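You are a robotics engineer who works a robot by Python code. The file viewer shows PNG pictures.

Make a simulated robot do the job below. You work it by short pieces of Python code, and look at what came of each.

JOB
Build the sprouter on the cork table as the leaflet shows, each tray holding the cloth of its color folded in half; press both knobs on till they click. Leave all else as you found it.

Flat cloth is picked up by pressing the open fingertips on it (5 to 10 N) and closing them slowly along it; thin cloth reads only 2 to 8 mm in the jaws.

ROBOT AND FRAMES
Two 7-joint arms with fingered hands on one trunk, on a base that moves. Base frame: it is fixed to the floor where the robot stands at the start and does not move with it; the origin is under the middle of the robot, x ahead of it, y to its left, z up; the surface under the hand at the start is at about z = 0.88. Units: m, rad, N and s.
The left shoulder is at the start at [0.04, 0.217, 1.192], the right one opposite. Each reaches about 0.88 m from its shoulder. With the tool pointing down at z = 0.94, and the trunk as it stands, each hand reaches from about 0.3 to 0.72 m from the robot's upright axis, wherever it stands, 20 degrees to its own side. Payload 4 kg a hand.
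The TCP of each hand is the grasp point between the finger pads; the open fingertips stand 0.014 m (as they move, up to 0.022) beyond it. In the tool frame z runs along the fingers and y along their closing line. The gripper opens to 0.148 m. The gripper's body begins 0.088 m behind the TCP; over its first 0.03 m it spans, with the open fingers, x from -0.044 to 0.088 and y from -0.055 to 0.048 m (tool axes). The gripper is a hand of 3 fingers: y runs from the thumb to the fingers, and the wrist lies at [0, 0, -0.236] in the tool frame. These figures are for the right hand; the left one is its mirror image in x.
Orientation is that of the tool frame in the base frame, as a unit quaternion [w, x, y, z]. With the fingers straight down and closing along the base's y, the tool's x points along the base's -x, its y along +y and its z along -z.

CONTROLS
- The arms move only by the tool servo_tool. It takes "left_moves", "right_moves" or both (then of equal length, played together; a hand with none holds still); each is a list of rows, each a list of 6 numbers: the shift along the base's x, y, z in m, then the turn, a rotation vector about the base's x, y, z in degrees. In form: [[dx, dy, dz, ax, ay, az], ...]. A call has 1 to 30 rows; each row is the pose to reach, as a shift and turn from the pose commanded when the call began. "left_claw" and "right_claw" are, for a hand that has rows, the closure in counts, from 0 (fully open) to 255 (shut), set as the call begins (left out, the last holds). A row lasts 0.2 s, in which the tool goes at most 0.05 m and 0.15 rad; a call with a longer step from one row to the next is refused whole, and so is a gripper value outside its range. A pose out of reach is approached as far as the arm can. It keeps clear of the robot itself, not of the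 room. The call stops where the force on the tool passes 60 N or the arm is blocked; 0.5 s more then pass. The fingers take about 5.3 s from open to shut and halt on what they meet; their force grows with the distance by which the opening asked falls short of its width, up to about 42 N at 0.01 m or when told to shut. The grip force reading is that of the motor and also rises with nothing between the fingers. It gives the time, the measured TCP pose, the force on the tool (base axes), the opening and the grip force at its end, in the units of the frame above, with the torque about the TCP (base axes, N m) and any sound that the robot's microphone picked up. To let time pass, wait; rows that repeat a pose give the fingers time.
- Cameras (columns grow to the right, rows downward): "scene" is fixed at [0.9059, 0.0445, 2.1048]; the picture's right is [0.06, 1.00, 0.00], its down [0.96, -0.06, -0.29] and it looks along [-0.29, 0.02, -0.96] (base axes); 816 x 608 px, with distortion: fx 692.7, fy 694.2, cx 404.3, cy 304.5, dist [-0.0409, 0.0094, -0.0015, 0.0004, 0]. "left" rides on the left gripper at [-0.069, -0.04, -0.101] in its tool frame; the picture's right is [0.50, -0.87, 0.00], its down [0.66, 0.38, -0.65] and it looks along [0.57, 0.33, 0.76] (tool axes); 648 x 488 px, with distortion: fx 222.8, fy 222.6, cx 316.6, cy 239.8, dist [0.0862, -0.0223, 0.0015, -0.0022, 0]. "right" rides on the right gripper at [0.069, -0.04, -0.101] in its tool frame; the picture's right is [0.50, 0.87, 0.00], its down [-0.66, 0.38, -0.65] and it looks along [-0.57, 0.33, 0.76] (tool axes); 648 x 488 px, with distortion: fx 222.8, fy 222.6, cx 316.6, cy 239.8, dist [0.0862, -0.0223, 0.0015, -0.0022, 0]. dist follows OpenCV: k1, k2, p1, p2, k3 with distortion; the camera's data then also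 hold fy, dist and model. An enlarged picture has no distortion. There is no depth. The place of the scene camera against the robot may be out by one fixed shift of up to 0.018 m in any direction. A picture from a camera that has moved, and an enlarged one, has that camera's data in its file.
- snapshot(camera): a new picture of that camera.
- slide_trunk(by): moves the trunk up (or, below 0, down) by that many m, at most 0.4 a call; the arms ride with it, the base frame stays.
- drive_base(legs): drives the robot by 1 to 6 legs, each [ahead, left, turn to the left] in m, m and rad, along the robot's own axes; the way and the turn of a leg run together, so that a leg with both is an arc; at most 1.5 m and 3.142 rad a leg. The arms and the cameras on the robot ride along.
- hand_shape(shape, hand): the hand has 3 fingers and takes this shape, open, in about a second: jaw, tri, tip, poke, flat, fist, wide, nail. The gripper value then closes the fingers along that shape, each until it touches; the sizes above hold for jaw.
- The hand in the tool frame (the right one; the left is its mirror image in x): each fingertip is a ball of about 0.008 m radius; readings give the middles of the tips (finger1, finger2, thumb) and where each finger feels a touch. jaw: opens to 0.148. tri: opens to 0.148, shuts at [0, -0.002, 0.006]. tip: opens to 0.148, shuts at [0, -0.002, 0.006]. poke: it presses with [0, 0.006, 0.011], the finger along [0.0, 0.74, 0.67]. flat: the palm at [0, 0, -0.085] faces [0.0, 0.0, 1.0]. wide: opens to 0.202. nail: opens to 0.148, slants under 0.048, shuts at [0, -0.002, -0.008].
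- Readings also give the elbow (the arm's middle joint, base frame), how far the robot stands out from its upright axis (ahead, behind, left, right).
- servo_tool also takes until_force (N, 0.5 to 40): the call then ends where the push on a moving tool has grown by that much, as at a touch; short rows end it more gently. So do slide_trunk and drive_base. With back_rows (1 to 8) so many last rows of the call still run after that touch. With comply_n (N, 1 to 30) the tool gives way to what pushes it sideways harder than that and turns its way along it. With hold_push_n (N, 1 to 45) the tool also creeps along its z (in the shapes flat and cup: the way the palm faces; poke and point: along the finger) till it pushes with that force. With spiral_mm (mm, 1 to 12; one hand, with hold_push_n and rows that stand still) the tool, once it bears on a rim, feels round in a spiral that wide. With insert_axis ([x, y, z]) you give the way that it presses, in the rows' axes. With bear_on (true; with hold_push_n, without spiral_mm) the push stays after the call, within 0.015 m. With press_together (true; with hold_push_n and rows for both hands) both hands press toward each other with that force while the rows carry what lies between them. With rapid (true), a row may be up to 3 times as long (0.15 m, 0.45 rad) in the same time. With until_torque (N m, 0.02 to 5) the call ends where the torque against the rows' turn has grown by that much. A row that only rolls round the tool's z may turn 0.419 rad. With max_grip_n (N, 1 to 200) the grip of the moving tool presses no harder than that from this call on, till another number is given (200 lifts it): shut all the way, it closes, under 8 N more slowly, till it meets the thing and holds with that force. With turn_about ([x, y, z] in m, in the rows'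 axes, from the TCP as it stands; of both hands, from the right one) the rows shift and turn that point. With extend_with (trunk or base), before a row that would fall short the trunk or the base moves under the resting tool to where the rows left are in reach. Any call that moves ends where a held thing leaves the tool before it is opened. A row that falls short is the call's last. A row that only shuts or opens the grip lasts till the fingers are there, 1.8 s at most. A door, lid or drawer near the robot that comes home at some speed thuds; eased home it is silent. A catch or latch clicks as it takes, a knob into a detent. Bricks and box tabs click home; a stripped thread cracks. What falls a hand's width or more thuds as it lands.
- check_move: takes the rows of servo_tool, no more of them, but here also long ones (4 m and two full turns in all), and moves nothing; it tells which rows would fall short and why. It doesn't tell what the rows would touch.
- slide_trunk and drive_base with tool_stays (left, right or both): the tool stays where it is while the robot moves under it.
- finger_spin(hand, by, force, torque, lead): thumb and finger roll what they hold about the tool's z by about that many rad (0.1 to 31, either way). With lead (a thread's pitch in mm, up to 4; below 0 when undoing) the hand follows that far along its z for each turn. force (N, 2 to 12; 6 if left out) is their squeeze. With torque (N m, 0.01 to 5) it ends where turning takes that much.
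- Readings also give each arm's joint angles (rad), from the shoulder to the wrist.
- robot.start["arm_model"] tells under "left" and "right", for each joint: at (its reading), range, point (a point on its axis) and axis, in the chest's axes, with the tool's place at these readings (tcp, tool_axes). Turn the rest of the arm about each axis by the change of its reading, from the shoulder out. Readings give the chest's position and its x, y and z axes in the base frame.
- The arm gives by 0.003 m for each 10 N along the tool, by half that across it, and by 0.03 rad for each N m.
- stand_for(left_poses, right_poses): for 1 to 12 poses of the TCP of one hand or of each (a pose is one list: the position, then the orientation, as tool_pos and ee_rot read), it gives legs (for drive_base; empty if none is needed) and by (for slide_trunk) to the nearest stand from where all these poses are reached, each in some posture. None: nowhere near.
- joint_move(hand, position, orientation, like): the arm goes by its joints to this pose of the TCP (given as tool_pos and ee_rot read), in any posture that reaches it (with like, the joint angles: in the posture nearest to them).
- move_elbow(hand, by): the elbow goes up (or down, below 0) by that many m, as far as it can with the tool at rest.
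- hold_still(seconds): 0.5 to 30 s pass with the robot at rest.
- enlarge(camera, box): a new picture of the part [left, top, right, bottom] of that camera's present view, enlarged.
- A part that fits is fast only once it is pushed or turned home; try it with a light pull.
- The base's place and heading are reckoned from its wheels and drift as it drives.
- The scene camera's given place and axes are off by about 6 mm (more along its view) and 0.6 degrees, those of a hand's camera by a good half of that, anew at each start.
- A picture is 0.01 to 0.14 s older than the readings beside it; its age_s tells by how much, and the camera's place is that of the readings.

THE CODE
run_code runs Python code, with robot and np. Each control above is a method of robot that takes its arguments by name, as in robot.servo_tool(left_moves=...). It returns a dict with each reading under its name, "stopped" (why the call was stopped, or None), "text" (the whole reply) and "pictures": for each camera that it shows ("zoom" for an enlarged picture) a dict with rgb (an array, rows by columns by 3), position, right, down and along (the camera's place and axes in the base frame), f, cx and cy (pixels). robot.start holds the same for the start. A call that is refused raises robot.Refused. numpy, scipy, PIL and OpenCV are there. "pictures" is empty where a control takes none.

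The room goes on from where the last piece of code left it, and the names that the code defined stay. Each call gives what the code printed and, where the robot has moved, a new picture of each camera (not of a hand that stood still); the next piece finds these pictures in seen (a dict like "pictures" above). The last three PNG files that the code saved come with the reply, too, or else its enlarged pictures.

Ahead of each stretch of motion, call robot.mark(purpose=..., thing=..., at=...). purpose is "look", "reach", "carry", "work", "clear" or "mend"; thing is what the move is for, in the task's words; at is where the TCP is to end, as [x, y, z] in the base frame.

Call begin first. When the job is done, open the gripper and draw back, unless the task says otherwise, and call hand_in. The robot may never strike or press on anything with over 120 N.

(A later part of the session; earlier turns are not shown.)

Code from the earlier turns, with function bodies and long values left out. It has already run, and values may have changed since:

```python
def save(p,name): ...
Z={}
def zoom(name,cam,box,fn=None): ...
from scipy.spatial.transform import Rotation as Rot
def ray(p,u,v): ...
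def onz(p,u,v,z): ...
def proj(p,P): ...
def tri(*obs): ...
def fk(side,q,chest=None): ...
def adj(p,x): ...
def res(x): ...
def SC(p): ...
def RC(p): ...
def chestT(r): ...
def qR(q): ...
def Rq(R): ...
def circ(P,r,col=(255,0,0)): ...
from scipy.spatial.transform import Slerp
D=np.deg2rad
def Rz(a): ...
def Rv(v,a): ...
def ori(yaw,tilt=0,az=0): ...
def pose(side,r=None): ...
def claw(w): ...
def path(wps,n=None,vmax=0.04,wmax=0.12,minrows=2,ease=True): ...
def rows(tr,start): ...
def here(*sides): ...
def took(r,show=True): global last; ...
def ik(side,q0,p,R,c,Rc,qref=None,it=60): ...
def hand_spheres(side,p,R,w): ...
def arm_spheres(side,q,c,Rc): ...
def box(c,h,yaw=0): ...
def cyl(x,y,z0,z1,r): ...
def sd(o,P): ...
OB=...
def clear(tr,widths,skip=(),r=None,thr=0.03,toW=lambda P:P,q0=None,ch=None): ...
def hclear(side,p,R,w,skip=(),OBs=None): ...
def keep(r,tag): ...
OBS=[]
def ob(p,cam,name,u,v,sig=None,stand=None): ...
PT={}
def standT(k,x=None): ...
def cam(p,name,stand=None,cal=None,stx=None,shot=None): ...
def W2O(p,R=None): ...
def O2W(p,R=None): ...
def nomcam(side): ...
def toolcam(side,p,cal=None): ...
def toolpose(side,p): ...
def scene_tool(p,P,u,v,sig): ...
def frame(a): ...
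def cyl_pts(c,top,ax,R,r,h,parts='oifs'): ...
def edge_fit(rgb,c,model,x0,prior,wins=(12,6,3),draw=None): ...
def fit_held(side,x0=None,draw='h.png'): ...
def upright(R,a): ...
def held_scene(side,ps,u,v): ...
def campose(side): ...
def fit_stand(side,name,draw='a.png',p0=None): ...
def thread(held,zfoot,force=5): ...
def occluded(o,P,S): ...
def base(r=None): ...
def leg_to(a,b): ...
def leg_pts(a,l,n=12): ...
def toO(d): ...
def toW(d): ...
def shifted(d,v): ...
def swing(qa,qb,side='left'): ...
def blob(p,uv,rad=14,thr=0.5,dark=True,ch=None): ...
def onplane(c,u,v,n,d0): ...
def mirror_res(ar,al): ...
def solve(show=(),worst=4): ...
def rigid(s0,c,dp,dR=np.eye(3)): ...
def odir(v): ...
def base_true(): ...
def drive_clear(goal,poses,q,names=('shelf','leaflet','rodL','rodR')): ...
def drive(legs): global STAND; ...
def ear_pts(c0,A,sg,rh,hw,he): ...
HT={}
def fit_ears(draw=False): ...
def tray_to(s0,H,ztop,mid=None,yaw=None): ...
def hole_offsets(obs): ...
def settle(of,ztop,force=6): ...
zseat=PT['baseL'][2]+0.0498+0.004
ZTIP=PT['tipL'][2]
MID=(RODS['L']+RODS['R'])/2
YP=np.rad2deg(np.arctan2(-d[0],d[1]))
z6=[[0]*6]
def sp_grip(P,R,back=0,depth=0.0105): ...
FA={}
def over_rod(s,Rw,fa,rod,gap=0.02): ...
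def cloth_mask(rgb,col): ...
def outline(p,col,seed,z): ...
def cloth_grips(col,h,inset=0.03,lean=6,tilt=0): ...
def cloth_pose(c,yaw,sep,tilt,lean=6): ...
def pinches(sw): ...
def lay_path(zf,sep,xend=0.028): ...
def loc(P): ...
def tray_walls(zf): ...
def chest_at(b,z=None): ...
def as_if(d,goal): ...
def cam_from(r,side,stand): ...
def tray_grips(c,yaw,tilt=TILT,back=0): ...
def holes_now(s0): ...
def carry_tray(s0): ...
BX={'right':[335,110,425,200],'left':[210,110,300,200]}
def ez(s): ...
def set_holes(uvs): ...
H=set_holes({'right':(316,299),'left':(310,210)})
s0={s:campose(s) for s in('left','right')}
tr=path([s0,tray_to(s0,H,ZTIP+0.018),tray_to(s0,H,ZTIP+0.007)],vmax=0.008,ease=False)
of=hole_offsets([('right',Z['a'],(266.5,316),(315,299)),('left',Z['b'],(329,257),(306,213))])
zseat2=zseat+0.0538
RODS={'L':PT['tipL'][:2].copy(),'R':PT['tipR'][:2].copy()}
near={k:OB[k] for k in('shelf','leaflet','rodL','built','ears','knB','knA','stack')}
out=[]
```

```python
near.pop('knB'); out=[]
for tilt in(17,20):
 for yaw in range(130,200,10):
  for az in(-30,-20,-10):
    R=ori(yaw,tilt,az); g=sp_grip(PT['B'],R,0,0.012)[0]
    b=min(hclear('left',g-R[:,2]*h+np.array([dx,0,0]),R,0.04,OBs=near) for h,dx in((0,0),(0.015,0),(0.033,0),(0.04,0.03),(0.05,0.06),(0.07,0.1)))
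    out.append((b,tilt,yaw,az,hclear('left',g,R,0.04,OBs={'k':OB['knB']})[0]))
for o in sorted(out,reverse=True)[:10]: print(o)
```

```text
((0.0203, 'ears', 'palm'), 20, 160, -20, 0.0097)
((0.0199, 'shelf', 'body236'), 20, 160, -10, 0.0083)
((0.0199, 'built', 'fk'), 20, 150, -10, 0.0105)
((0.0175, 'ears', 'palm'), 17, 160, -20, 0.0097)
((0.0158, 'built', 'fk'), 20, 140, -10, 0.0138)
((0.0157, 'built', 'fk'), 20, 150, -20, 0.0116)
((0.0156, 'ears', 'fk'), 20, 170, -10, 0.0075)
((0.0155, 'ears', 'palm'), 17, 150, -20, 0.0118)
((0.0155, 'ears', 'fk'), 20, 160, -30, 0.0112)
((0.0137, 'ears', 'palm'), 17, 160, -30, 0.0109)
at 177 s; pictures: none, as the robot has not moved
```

```python
s0={s:campose(s) for s in('left','right')}; sw=toW(s0)
robot.mark(purpose='clear',thing='yellow tray',at=list(map(float,s0['right'][0]+[0.03,0,0.05])))
r=took(robot.servo_tool(left_moves=z6,right_moves=z6,left_claw=claw(0.028),right_claw=claw(0.028)),False); print(r['left_gripper_width'],r['right_gripper_width'])
RS={'left':ori(158,18,-18),'right':ori(1.4,15,12)}
pre={'left':sp_grip(PT['B'],RS['left'],0.036,0.012),'right':sp_grip(PT['F'],RS['right'],0.045,0.012)}
def mix(Ra,Rb,f): return Slerp([0,1],Rot.from_matrix([Ra,Rb]))(f).as_matrix()
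w1={s:(sw[s][0]+[0.015,0,0.04],sw[s][1]) for s in sw}
w2={'left':(np.array([0.60,-0.27,1.065]),mix(sw['left'][1],RS['left'],0.3)),'right':(np.array([0.63,0.04,1.06]),mix(sw['right'][1],RS['right'],0.4))}
w3={'left':(np.array([0.615,-0.07,1.0]),mix(sw['left'][1],RS['left'],0.85)),'right':(np.array([0.71,0.19,1.01]),RS['right'])}
w4={'left':(pre['left'][0]+[0.06,-0.004,0.008],RS['left']),'right':(pre['right'][0]+[0.003,0,0.012],RS['right'])}
tr=path([s0,toO(w1),toO(w2),toO(w3),toO(w4),toO(pre)]); print(len(tr)); clear(tr,(0.028,0.04),toW=O2W,skip=('built',))
print([hclear(s,*toW(x)[s],0.035,OBs={'b':OB['built']})[0] for x in tr[2:] for s in('left',)])
t_=robot.check_move(**rows(tr,s0))['text']; print(t_.split('\n')[0])
if t_.startswith('every row'):
    robot.mark(purpose='reach',thing='last two spacers',at=list(map(float,W2O(sp_grip(PT['B'],RS['left'])[0]))))
    r=took(robot.servo_tool(**rows(tr,s0),left_claw=claw(0.04),right_claw=claw(0.045)))
    xB=fit_stand('left','B','left.png'); xF=fit_stand('right','F','right.png')
```

```text
0.0294 0.0278
18
left ik err 0.0001 q [ 1.53  0.25 -1.8   1.24 -2.1   1.28 -1.3 ]
right ik err 0.0001 q [ 1.75  0.64 -2.1   2.34 -2.45  1.39 -0.12]
 clear: {'l-rodR': (0.026, 'fd', 0), 'l-ears': (0.025, 'fk', 16), 'l-spB': (0.02, 'thumbtip', 17), 'l-shelf': (0.022, 'body236', 17), 'r-rodL': (0.021, 'fd', 0), 'r-ears': (0.028, 'ftip', 0), 'r-spF': (0.027, 'ftip', 17)}
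[0.0226, 0.0324, 0.0425, 0.0513, 0.0579, 0.0591, 0.0573, 0.0551, 0.0548, 0.0519, 0.0496, 0.0408, 0.0505, 0.0389, 0.0247, 0.0227]
every row is in reach
t 185.2 stopped: None
  left [0.5147, -0.0023, 0.9578] F [-0.8, 0.1, 0.5] M [-0.02, -0.17, -0.04] w 0.0408 g 0.0
  right [0.7471, 0.1974, 0.9663] F [-0.4, -1.5, 0.1] M [0.23, -0.12, -0.05] w 0.045 g 0.1
  | left joints allow a turn about the tool's z of: [1.745, -4.712]
  | right joints allow a turn about the tool's z of: [3.665, -3.316]
B seen at [ 0.4703 -0.0082  0.9315] (0.25, 0.98) expected [ 0.4699 -0.008   0.9312]
F seen at [0.6966 0.1929 0.9306] (0.25, 0.98) expected [0.6956 0.1935 0.9312]
at 185 s; pictures: scene, right, left, left.png, right.png
```

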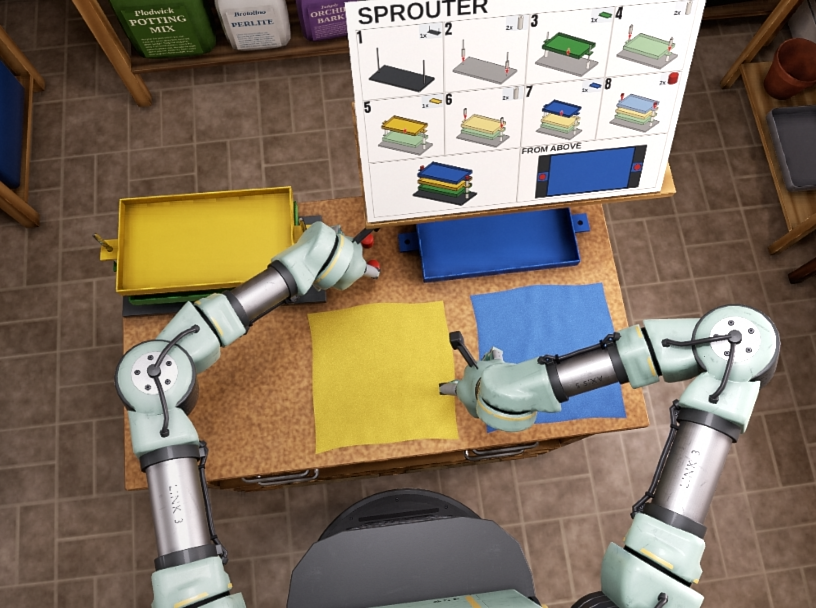

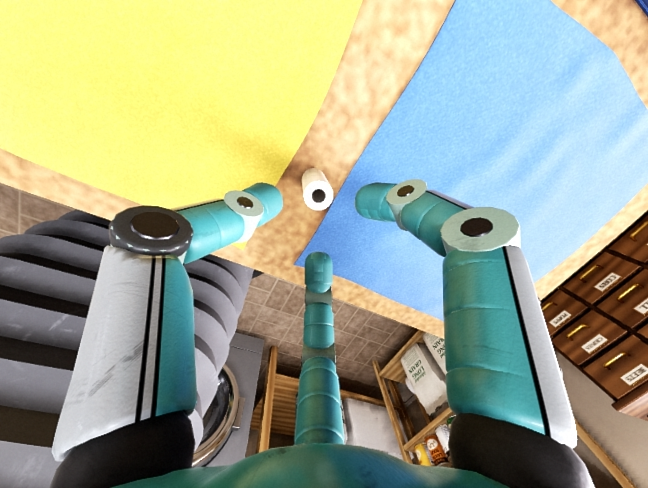

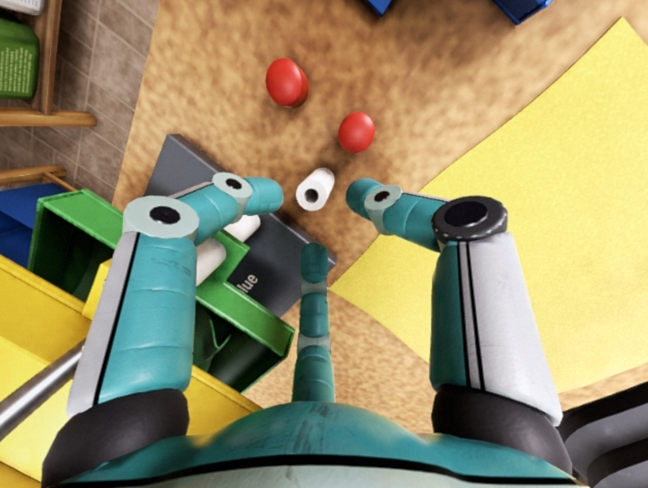

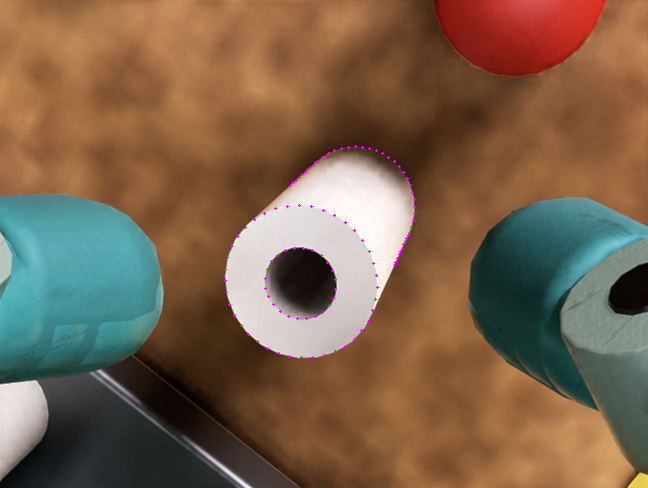

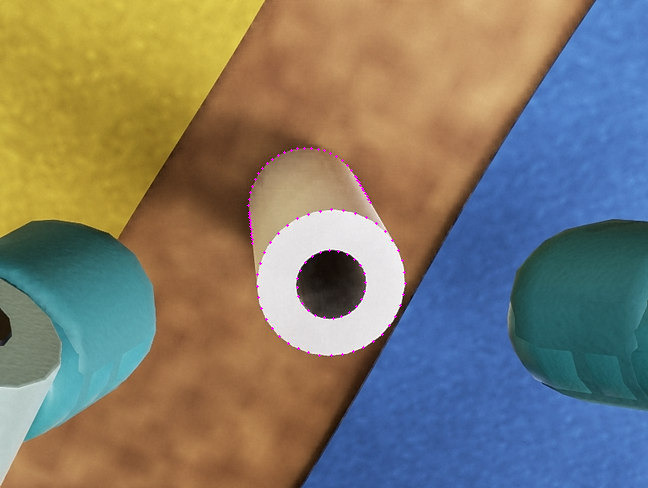

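```python
zoom('l10_kn','left',[250,45,400,165],'tmp_kn.jpg'); zoom('s10','scene',[90,170,400,320],'tmp_s10.jpg')
s0={s:campose(s) for s in('left','right')}
g={'left':sp_grip(xB,RS['left'],0,0.0125),'right':sp_grip(xF,RS['right'],0,0.012)}
tr=path([s0,toO(g)],vmax=0.015)
r=took(robot.servo_tool(**rows(tr,s0)),False)
r=took(robot.servo_tool(left_moves=z6,right_moves=z6,left_claw=255,right_claw=255,max_grip_n=10))
for s in('left','right'):
    a=RS[s].T@[0,0,-1]*0.6; FA[s]=fit_held(s,np.r_[-0.012*a[:2],-0.0065,a[:2]],draw=s+'.png')
save(Z['l10_kn'],'kn.png')
```

```text
t 188.8 stopped: None
  left [0.5049, 0.001, 0.9246] F [-0.8, 0.0, 1.1] M [-0.03, -0.18, -0.04] w 0.0164 g 7.7
  right [0.7382, 0.1953, 0.9249] F [-0.6, -1.2, 0.9] M [0.2, -0.17, -0.05] w 0.0159 g 10.4
  | left_mean force: [-0.97, -0.04, 0.93]
  | left_touch: [[-0.0075, 0.006, 0.0038], [0.0107, 0.0045, 0.0055], [0.0011, -0.0091, 0.0056]]
  | right_mean force: [-0.54, -0.88, 0.83]
  | right_touch: [[0.0084, 0.0054, 0.0041], [-0.0094, 0.005, 0.0058], [-0.0005, -0.0076, 0.0047]]
  | left joints allow a turn about the tool's z of: [1.745, -4.712]
  | right joints allow a turn about the tool's z of: [3.665, -3.316]
left held [-0.0025 -0.0001 -0.008   0.2181 -0.0109] (0.23, 0.98) at pads [ 0.0003 -0.0002  0.005 ] axis in room [-0.0933  0.0244 -0.9953] foot [ 0.4668 -0.0075  0.8828]
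right held [ 0.0015  0.0009 -0.0075 -0.1285  0.016 ] (0.24, 1.0) at pads [-0.0001  0.0011  0.005 ] axis in room [-0.1293 -0.0369 -0.9909] foot [0.6925 0.1933 0.8823]
at 189 s; pictures: scene, right, left, left.png, right.png, kn.png
```

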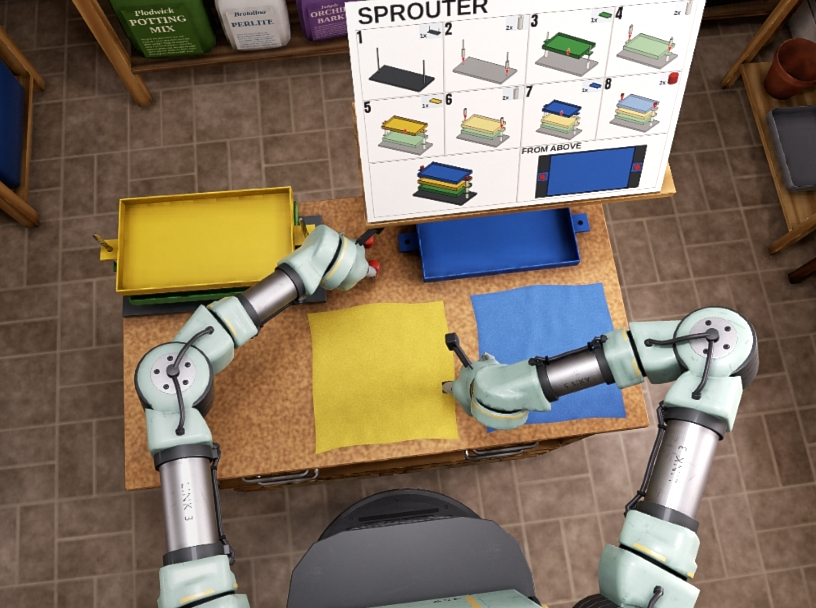

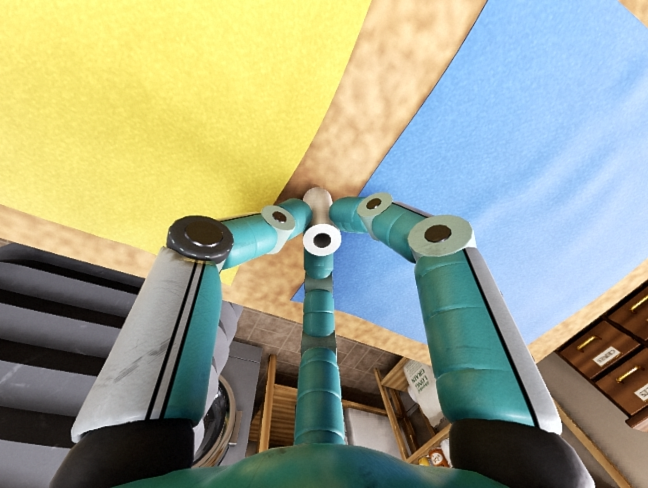

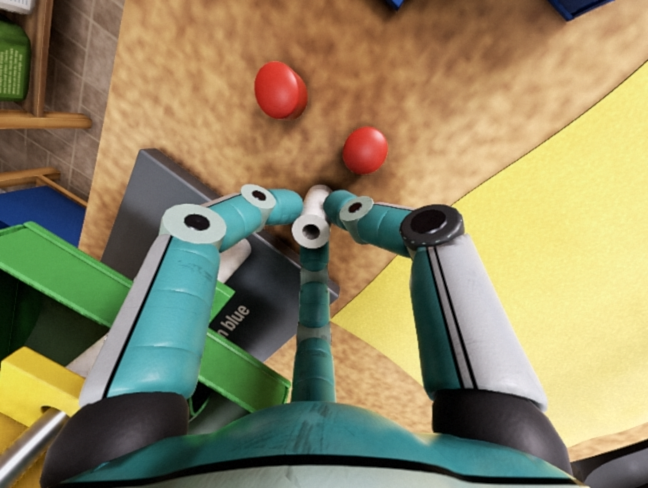

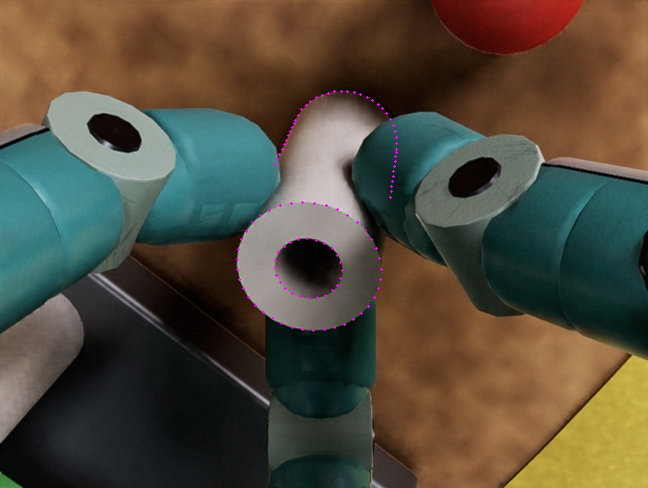

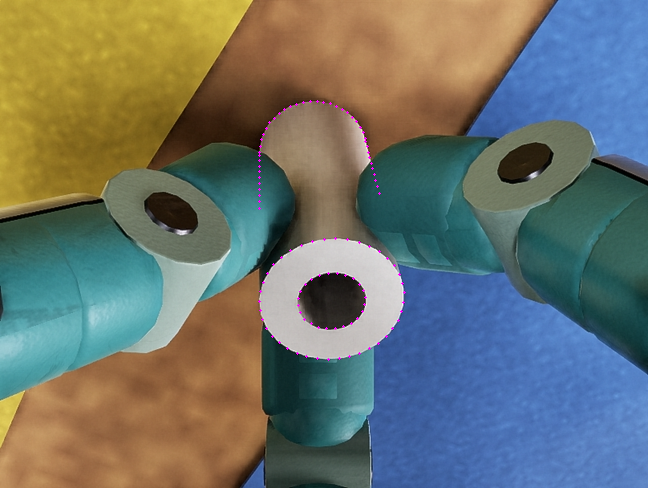

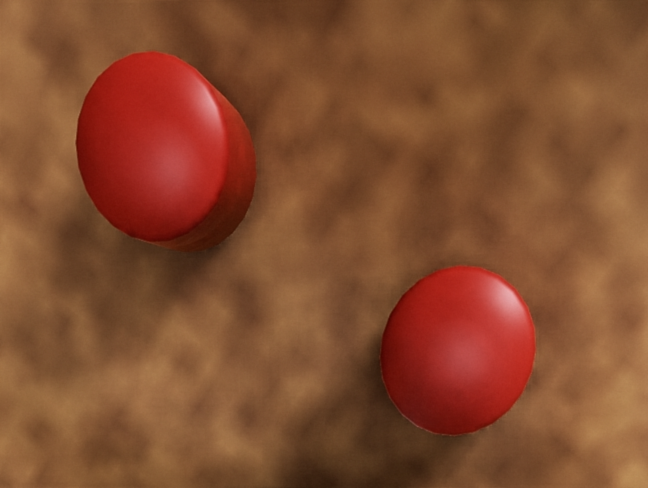

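```python
for k in('spB','spF'): OB.pop(k,None)
S_R=np.array([1.128,-0.138,D(184.3)])
s0={s:campose(s) for s in('left','right')}; sw=toW(s0)
RE={'left':upright(Rz(24)@sw['left'][1],FA['left'][1]),'right':upright(Rz(5)@sw['right'][1],FA['right'][1])}
fin={s:over_rod(s,RE[s],FA[s],rod,0.04) for s,rod in(('left','R'),('right','L'))}
trav=as_if(shifted(fin,[0.18,0,0]),S_R); print({s:v[0] for s,v in trav.items()})
w1={'left':(sw['left'][0]+[0.008,-0.002,0.022],sw['left'][1]),'right':(sw['right'][0]+[0,0,0.04],sw['right'][1])}
w2={'left':(np.array([0.585,-0.02,0.985]),sw['left'][1]),'right':(np.array([0.68,0.18,1.04]),mix(sw['right'][1],trav['right'][1],0.4))}
w3={'left':(np.array([0.63,-0.10,1.09]),mix(sw['left'][1],trav['left'][1],0.6)),'right':(np.array([0.65,0.16,1.11]),mix(sw['right'][1],trav['right'][1],0.8))}
tr=path([s0,toO(w1),toO(w2),toO(w3),toO(trav)]); print(len(tr)); qs=clear(tr,0.017,toW=O2W)
leg=drive_clear(S_R,tr[-1],qs)
t_=robot.check_move(**rows(tr,s0))['text']; print(t_.split('\n')[0])
if t_.startswith('every row'):
    robot.mark(purpose='carry',thing='last two spacers onto the rods',at=list(map(float,W2O(np.r_[RODS['L'],1.048]))))
    r=took(robot.servo_tool(**rows(tr,s0)),False)
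    if not r['stopped']: r=drive([leg])
```

```text
{'left': array([ 0.6226, -0.1902,  1.1555]), 'right': array([0.6198, 0.141 , 1.1562])}
13
left ik err 0.0002 q [ 2.01  0.8  -1.81  1.87 -1.99  1.75 -1.1 ]
right ik err 0.0002 q [ 2.08  0.46 -1.9   1.78 -1.73  1.59 -0.85]
 clear: {'l-shelf': (0.02, 'body236', 1), 'l-built': (0.026, 'palm', 0), 'l-rodL': (0.03, 'palm', 0), 'l-ears': (0.022, 'palm', 0), 'l-table': (0.028, 'ftip', 0), 'l-knB': (0.019, 'thumbtip', 0)}
leg [0.009 0.208 0.015] {'shelf': (0.061, 'fk'), 'leaflet': (0.062, 'fk'), 'rodL': (0.173, 'fd'), 'rodR': (0.174, 'ftip')}
every row is in reach
t 195.5 stopped: None
  left [0.6546, -0.4051, 1.1562] F [-1.0, -0.4, 0.4] M [0.05, -0.15, -0.03] w 0.0169 g 10.2
  right [0.6563, -0.0757, 1.1566] F [1.0, -1.7, -0.5] M [0.29, 0.14, -0.03] w 0.0151 g 9.8
  | left_touch: [[-0.008, 0.0061, 0.004], [0.0098, 0.0039, 0.006], [0.0012, -0.0091, 0.0054]]
  | right_touch: [[0.0079, 0.0067, 0.005], [-0.0102, 0.0049, 0.0058], [-0.0014, -0.0085, 0.0048]]
stand 5 [   1.1265   -0.1447 -175.8688]
at 196 s; pictures: scene, right, left
```

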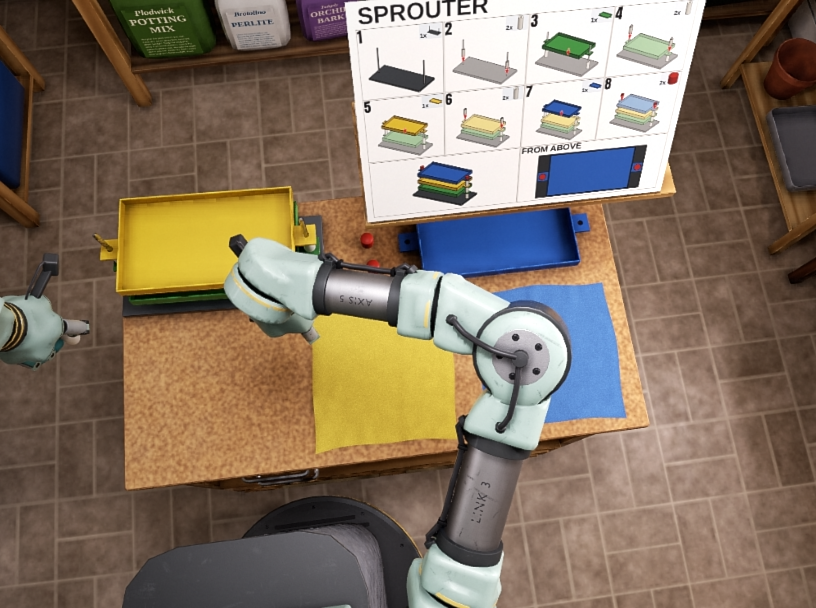

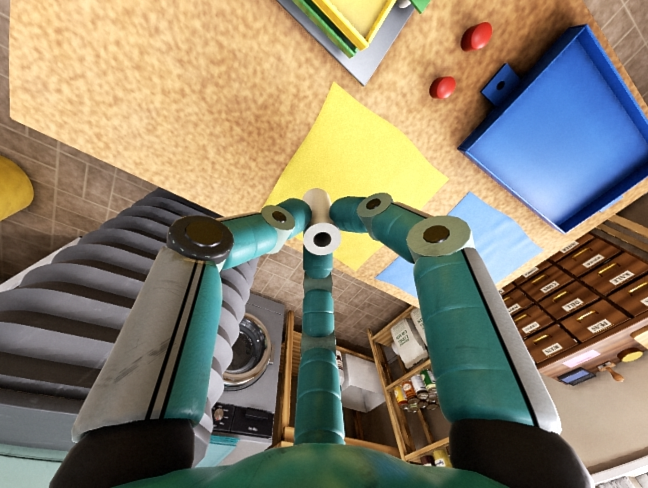

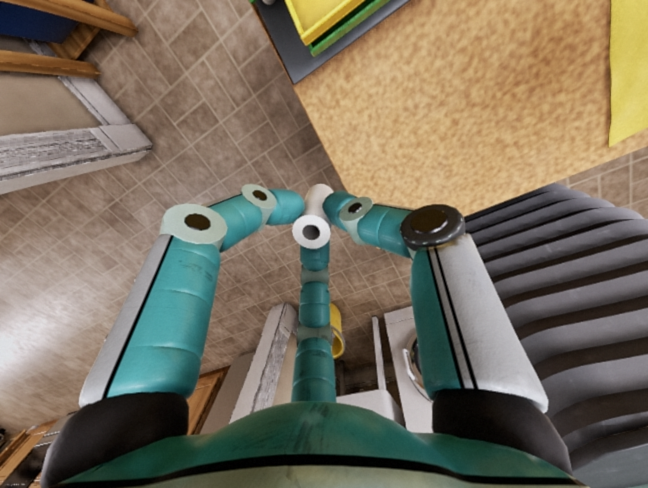

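```python
for n,uv in dict(y1=(334,81),y2=(448,179),b1=(470,191),b2=(543,250),y3=(354,272),pl_fL=(362,81)).items(): ob(seen['right'],'right',n,*uv,1.2)
for n,uv in dict(y4=(609,147),pl_fR=(295,79)).items(): ob(seen['left'],'left',n,*uv,1.2)
solve(worst=3)
for s in('left','right'): FA[s]=fit_held(s,draw='tmp_%s.jpg'%s)
s0={s:campose(s) for s in('left','right')}; sw=toW(s0)
fin={s:over_rod(s,sw[s][1],FA[s],rod,0.024) for s,rod in(('left','R'),('right','L'))}
tr=path([s0,toO(shifted(fin,[0.03,0,0]))],vmax=0.03); clear(tr,0.017,toW=O2W)
print(robot.check_move(**rows([toO(fin),toO(shifted(fin,[0,0,-0.09]))],s0))['text'].split('\n')[0])
r=took(robot.servo_tool(**rows(tr,s0)),False)
def look_tip(s,rod,nm):
    p=robot.snapshot(camera=s)['pictures'][s]; uv=proj(cam(p,s),np.r_[RODS[rod],ZTIP]); z=zoom(nm,s,[int(uv[0]-45),int(uv[1]-45),int(uv[0]+45),int(uv[1]+45)]); print(s,'tip expected at',proj(cam(z,s),np.r_[RODS[rod],ZTIP])); return z
look_tip('left','R','a');look_tip('right','L','b')
```

```text
{'scene': [-0.0072, 0.0076, -0.0041, 0.0124, -0.0069, -0.0013], 'right': [-0.0012, -0.001, 0.006, 0.0016, -0.0005, 0.0009], 'left': [0.0011, 0.002, 0.0049, -0.0045, 0.0047, -0.0012]}
stand 5 [-0.0284  0.0178  0.0366 -0.0002] [0.001  0.002  0.003  0.0006]
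worst [(3.0, 'y2', 'right'), (3.0, 'pl_fL', 'right'), (2.0, 'tr_fL', 'right')]
left held [-0.0024 -0.     -0.0084  0.2037 -0.0196] (0.23, 0.99) at pads [ 0.0004 -0.0003  0.005 ] axis in room [-0.0173  0.0092 -0.9998] foot [ 0.6351 -0.4055  1.1147]
right held [ 0.0019  0.0009 -0.0075 -0.1563  0.0117] (0.24, 0.99) at pads [-0.0001  0.001   0.005 ] axis in room [ 0.0239 -0.0003 -0.9997] foot [ 0.626  -0.0748  1.1139]
left ik err 0.0002 q [ 1.86  0.44 -1.84  1.07 -1.91  1.69 -1.52]
right ik err 0.0002 q [ 1.92  0.25 -1.97  1.06 -1.7   1.62 -1.36]
 clear: {}
every row is in reach
left tip expected at [323.9613 240.0324]
right tip expected at [329.025  241.4092]
at 198 s; pictures: scene, right, left, a.png, b.png
```

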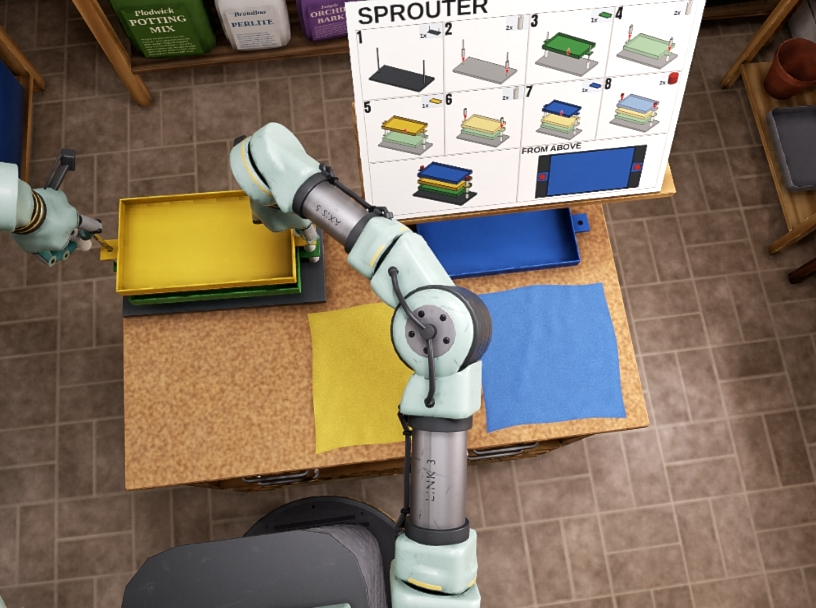

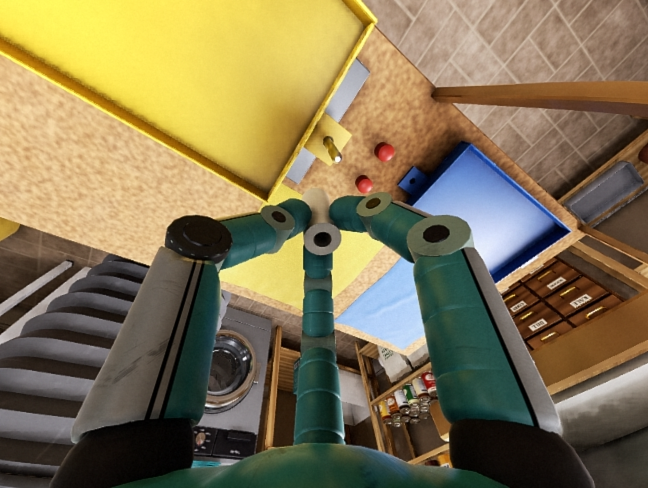

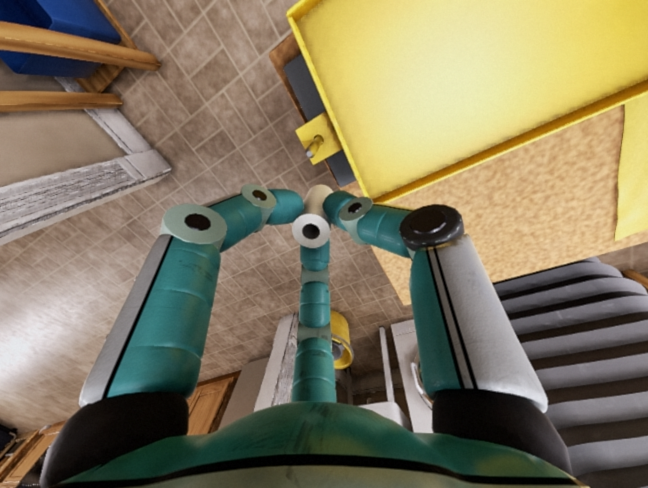

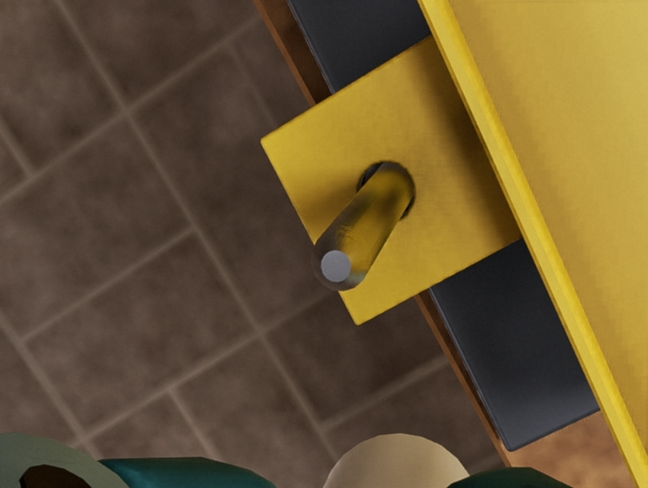

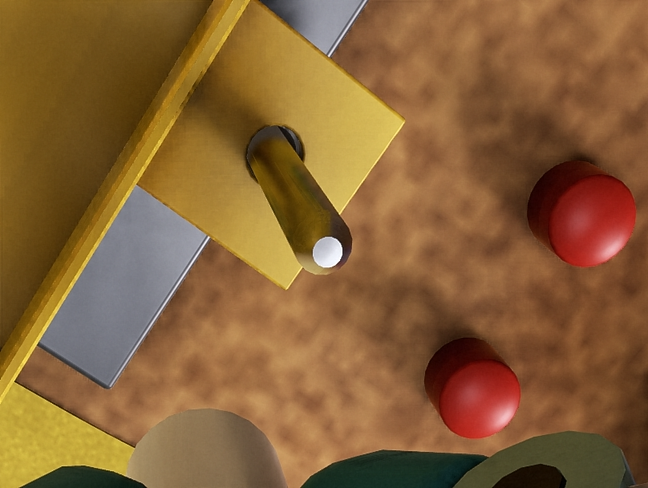

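```python
ob(Z['a'],'left','tipR',336,266,2); ob(Z['b'],'right','tipL',327.5,252,2)
OBS[:]=[o for o in OBS if not(o['stand']==5 and o['name'] in('pl_fL','pl_fR'))]
ob(Z['a'],'left','pl_fR',508,449,3); ob(Z['b'],'right','pl_fL',107,387,3)
solve(show=['tipL','tipR'],worst=3)
TIP={'R':onz(cam(Z['a'],'left'),336,266,ZTIP),'L':onz(cam(Z['b'],'right'),327.5,252,ZTIP)}; print(TIP)
def thread(held,zfoot,force=5,tips=None):
    start={s:campose(s) for s in held}; w=[start,{},{},{},{}]
    for s,(ft_,a,rod) in held.items():
        R=upright(start[s][1],a); tip=W2O(np.r_[RODS[rod],ZTIP] if tips is None else tips[rod])
        for k,z in((1,tip[2]+0.013),(2,tip[2]+0.006),(3,tip[2]-0.012),(4,zfoot-ZTIP+tip[2])): w[k][s]=(np.r_[tip[:2],z]-R@ft_,R)
    tr=path(w[:3],vmax=0.008,wmax=0.03,ease=False)+path(w[2:4],vmax=0.007,ease=False)+(path(w[3:],vmax=0.015,ease=False) if zfoot<ZTIP-0.013 else [])
    return took(robot.servo_tool(**rows(tr,start),until_force=force))
for s in('left','right'): FA[s]=fit_held(s,draw='tmp_%s.jpg'%s)
r=thread({'left':(*FA['left'],'R'),'right':(*FA['right'],'L')},zseat2+0.002,tips=TIP)
```

```text
{'scene': [-0.0072, 0.0079, -0.0041, 0.0122, -0.0069, -0.0009], 'right': [-0.0012, -0.0011, 0.0059, 0.0017, -0.0004, 0.0005], 'left': [0.001, 0.002, 0.0048, -0.0036, 0.0058, -0.0007]}
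stand 5 [-0.0301  0.014   0.0315 -0.0002] [0.0005 0.0016 0.0022 0.0006]
  tipL [ 0.4436 -0.0741  1.0741] +- [0.0004 0.0004 0.001 ]
  tipR [ 0.4514 -0.4061  1.0741] +- [0.0006 0.0005 0.001 ]
worst [(3.1, 'y2', 'right'), (2.0, 'tr_fL', 'right'), (2.0, 'g4', 'left')]
{'R': array([ 0.4517, -0.4063,  1.074 ]), 'L': array([ 0.4434, -0.0738,  1.074 ])}
left held [-0.0029 -0.0002 -0.0082  0.2228 -0.0155] (0.22, 0.99) at pads [ 0.0001 -0.0004  0.005 ] axis in room [ 0.0161 -0.0021 -0.9999] foot [ 0.4788 -0.4077  1.0984]
right held [ 0.002   0.0009 -0.0075 -0.1623 -0.0029] (0.25, 0.98) at pads [0.     0.0009 0.005 ] axis in room [ 0.012  -0.0094 -0.9999] foot [ 0.4724 -0.0752  1.098 ]
t 200.6 stopped: stopped in row 8 (right hand): the force on the tool changed by as much as was asked; the commanded pose now lies on the row's line, as far along as the tool got
  left [0.4725, -0.3976, 1.1123] F [-0.8, -0.8, 0.1] M [0.07, -0.2, -0.05] w 0.0164 g 10.1
  right [0.475, -0.0688, 1.116] F [0.9, -0.8, 2.5] M [0.14, 0.01, -0.03] w 0.0164 g 10.0
  | left_touch: [[-0.0088, 0.0064, 0.0038], [0.0108, 0.0044, 0.006], [0.0011, -0.0087, 0.0047]]
  | right_touch: [[0.0082, 0.0059, 0.0046], [-0.0104, 0.0058, 0.0056], [-0.0019, -0.0067, 0.0048]]
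  | left joints allow a turn about the tool's z of: [1.396, -4.712]
  | right joints allow a turn about the tool's z of: [4.538, -1.396]
  | stopped in row 8 (right hand): the force on the tool changed by as much as was asked; the commanded pose now lies on the row's line, as far along as the tool got
at 201 s; pictures: scene, right, left, 273_zoom.png, 274_zoom.png
```

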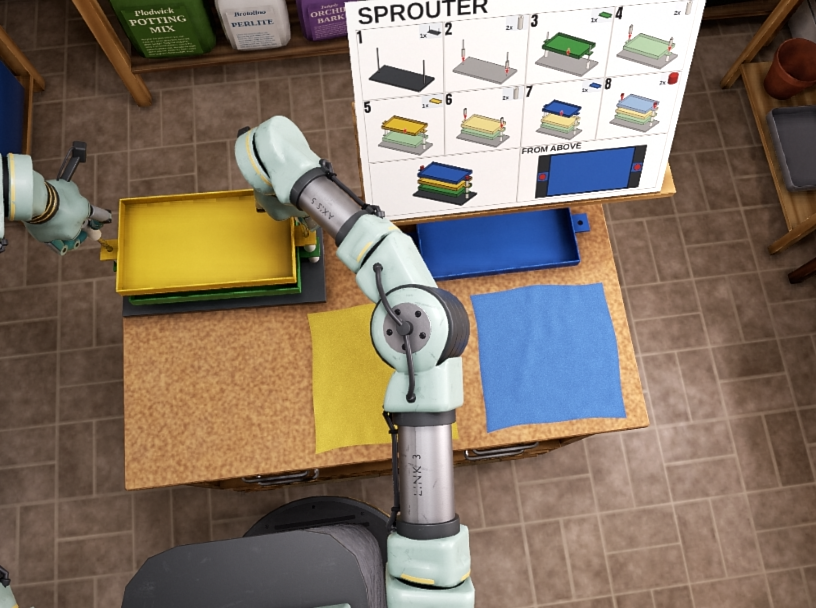

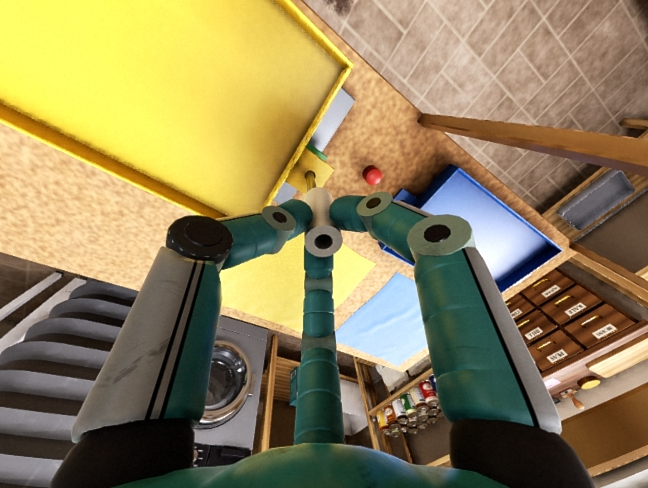

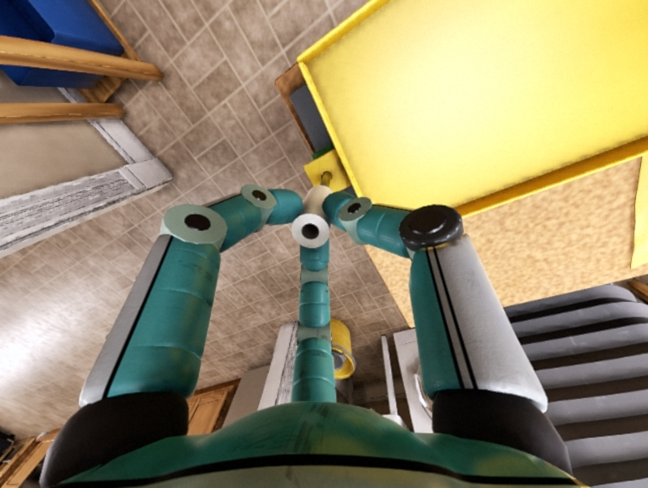

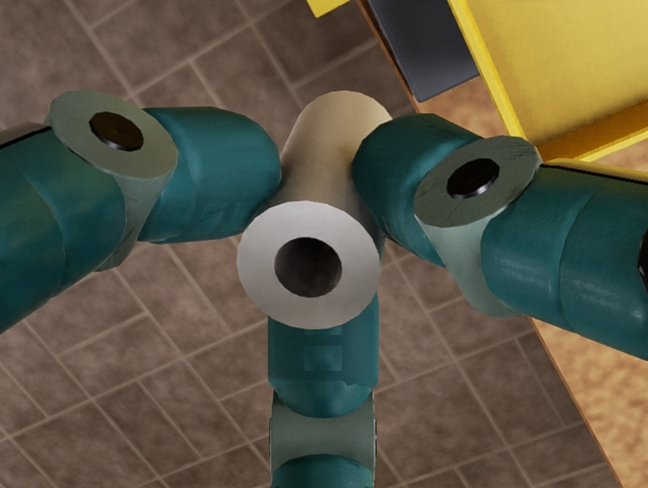

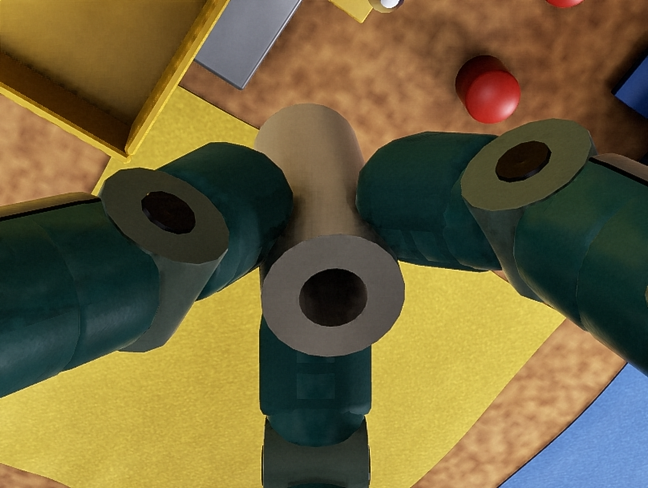

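```python
for s in('left','right'): FA[s]=fit_held(s,draw='tmp_%s.jpg'%s)
print(TIP)
for s in('left','right'): print(s,campose(s)[0],pose(s)[0])
zoom('a','right',[270,140,370,240]);zoom('b','left',[270,140,370,240])
for s,rod,nm in(('right','L','a'),('left','R','b')): print(proj(cam(Z[nm],s),np.r_[TIP[rod][:2],zseat2]),proj(cam(Z[nm],s),np.r_[TIP[rod][:2],1.04]))
```

```text
left held [-0.003   0.0001 -0.0081  0.2324 -0.0141] (0.24, 0.99) at pads [ 0.0001 -0.      0.005 ] axis in room [ 0.014  -0.0006 -0.9999] foot [ 0.4505 -0.4056  1.0707]
right held [ 0.0019  0.0015 -0.0087 -0.1164  0.009 ] (0.25, 0.97) at pads [0.0003 0.0017 0.005 ] axis in room [-0.0517 -0.0008 -0.9987] foot [ 0.4397 -0.0742  1.0746]
{'R': array([ 0.4517, -0.4063,  1.074 ]), 'L': array([ 0.4434, -0.0738,  1.074 ])}
left [ 0.4731 -0.3981  1.1121] [ 0.4725 -0.3976  1.1123]
right [ 0.4754 -0.0681  1.1156] [ 0.475  -0.0688  1.116 ]
[273.9768 171.065 ] [285.7619 233.6388]
[359.6293 171.7762] [343.5966 228.9067]
at 201 s; pictures: a.png, b.png
```

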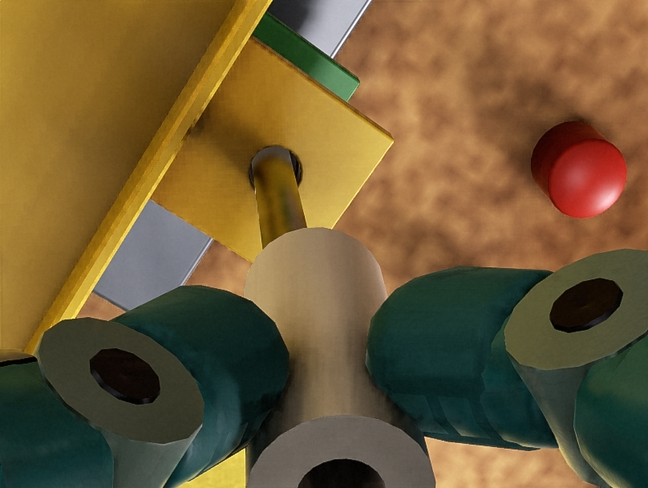

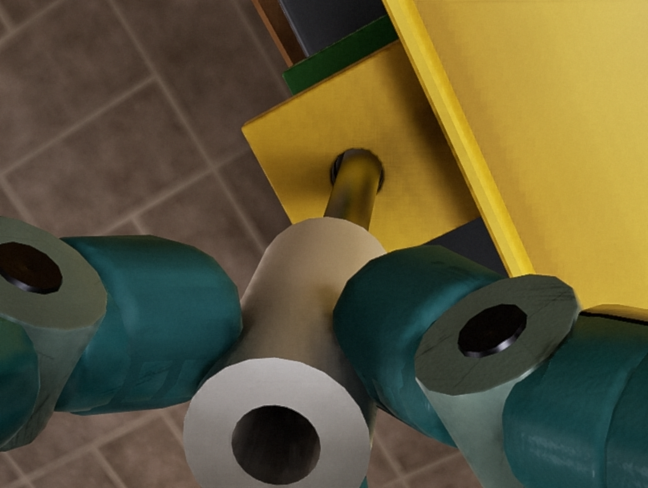

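```python
robot.mark(purpose='mend',thing='spacer that met the rod tip',at=list(map(float,W2O(np.r_[RODS['L'],1.048]))))
v=odir([0.003,0,0.003])
r=took(robot.servo_tool(right_moves=[[0,0,0.003,0,0,0],[*map(float,v),0,0,0]]),False); print(r['right_force'])
FA['right']=fit_held('right',draw='h.png')
```

```text
[-0.6, -1.5, -0.5]
right held [ 0.0012  0.0017 -0.0084 -0.0768 -0.0002] (0.24, 0.97) at pads [0.0001 0.0017 0.005 ] axis in room [-0.0898 -0.0142 -0.9959] foot [ 0.4421 -0.0742  1.0777]
at 202 s; pictures: scene, right, h.png
```

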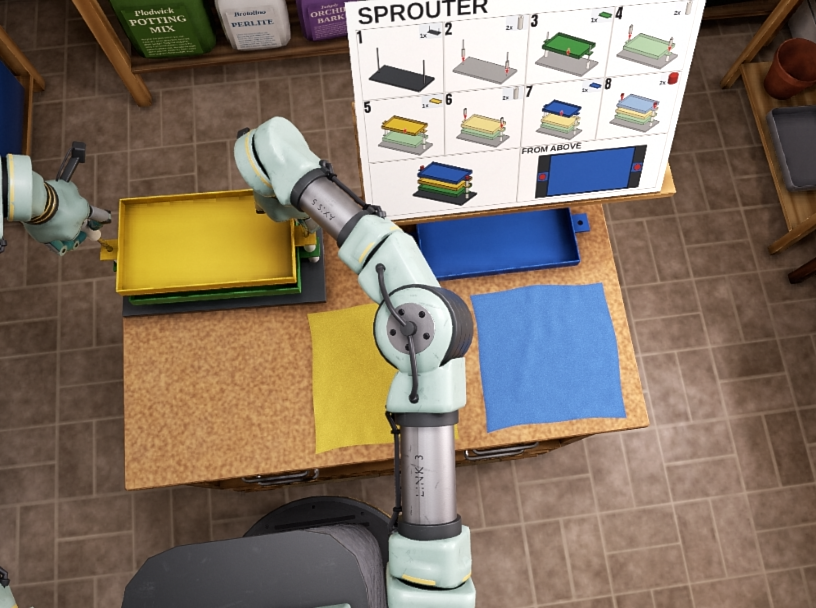

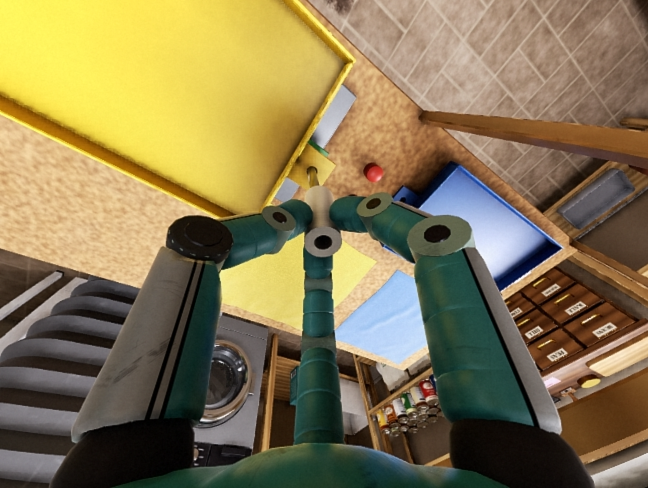

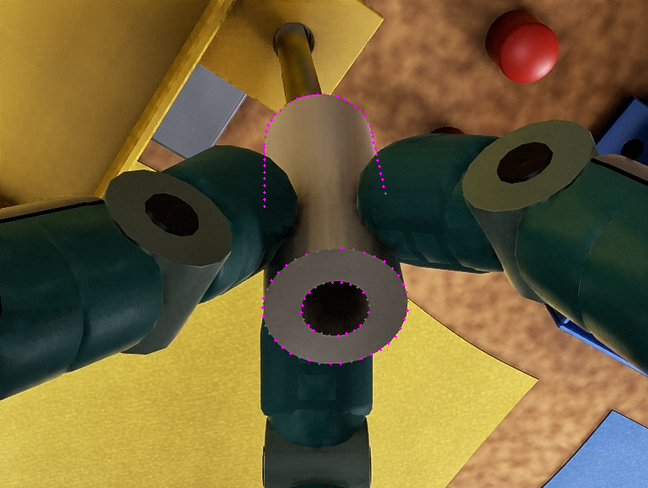

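```python
start={s:campose(s) for s in('left','right')}; w=[start,{},{},{},{}]
for s,rod in(('left','R'),('right','L')):
    ft_,a=FA[s]; R0_=start[s][1]; R=upright(R0_,a); tip=W2O(TIP[rod]); zf=(start[s][0]+R0_@ft_)[2]
    for k,z,Rk in((1,min(zf,tip[2]+0.003),R0_),(2,tip[2]-0.005,mix(R0_,R,0.3)),(3,tip[2]-0.012,R),(4,zseat2+0.002,R)): w[k][s]=(np.r_[tip[:2],z]-Rk@ft_,Rk)
tr=[w[1],w[1]]+path(w[1:3],vmax=0.003,wmax=0.02,ease=False)+path(w[2:4],vmax=0.003,wmax=0.02,ease=False)+path(w[3:],vmax=0.012,ease=False)
t_=robot.check_move(**rows(tr,start))['text']; print(len(tr),t_.split('\n')[0])
if t_.startswith('every row'):
    robot.mark(purpose='carry',thing='last two spacers onto the rods',at=list(map(float,w[4]['right'][0])))
    r=took(robot.servo_tool(**rows(tr,start),until_force=6))
```

```text
14 every row is in reach
t 206.4 stopped: None
  left [0.4743, -0.3977, 1.049] F [-0.8, -0.1, 4.5] M [0.05, -0.13, 0.0] w 0.0174 g 9.6
  right [0.4759, -0.0686, 1.0484] F [-0.3, -2.4, 3.1] M [0.29, -0.08, -0.02] w 0.0169 g 10.6
  | left_touch: [[-0.0094, 0.006, 0.004], [0.0093, 0.0042, 0.0067], [0.0011, -0.0093, 0.005]]
  | right_touch: [[0.0081, 0.0064, 0.0047], [-0.0099, 0.0047, 0.0047], [-0.0019, -0.0083, 0.005]]
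  | left joints allow a turn about the tool's z of: [1.571, -4.712]
  | right joints allow a turn about the tool's z of: [4.538, -1.396]
at 206 s; pictures: scene, right, left
```

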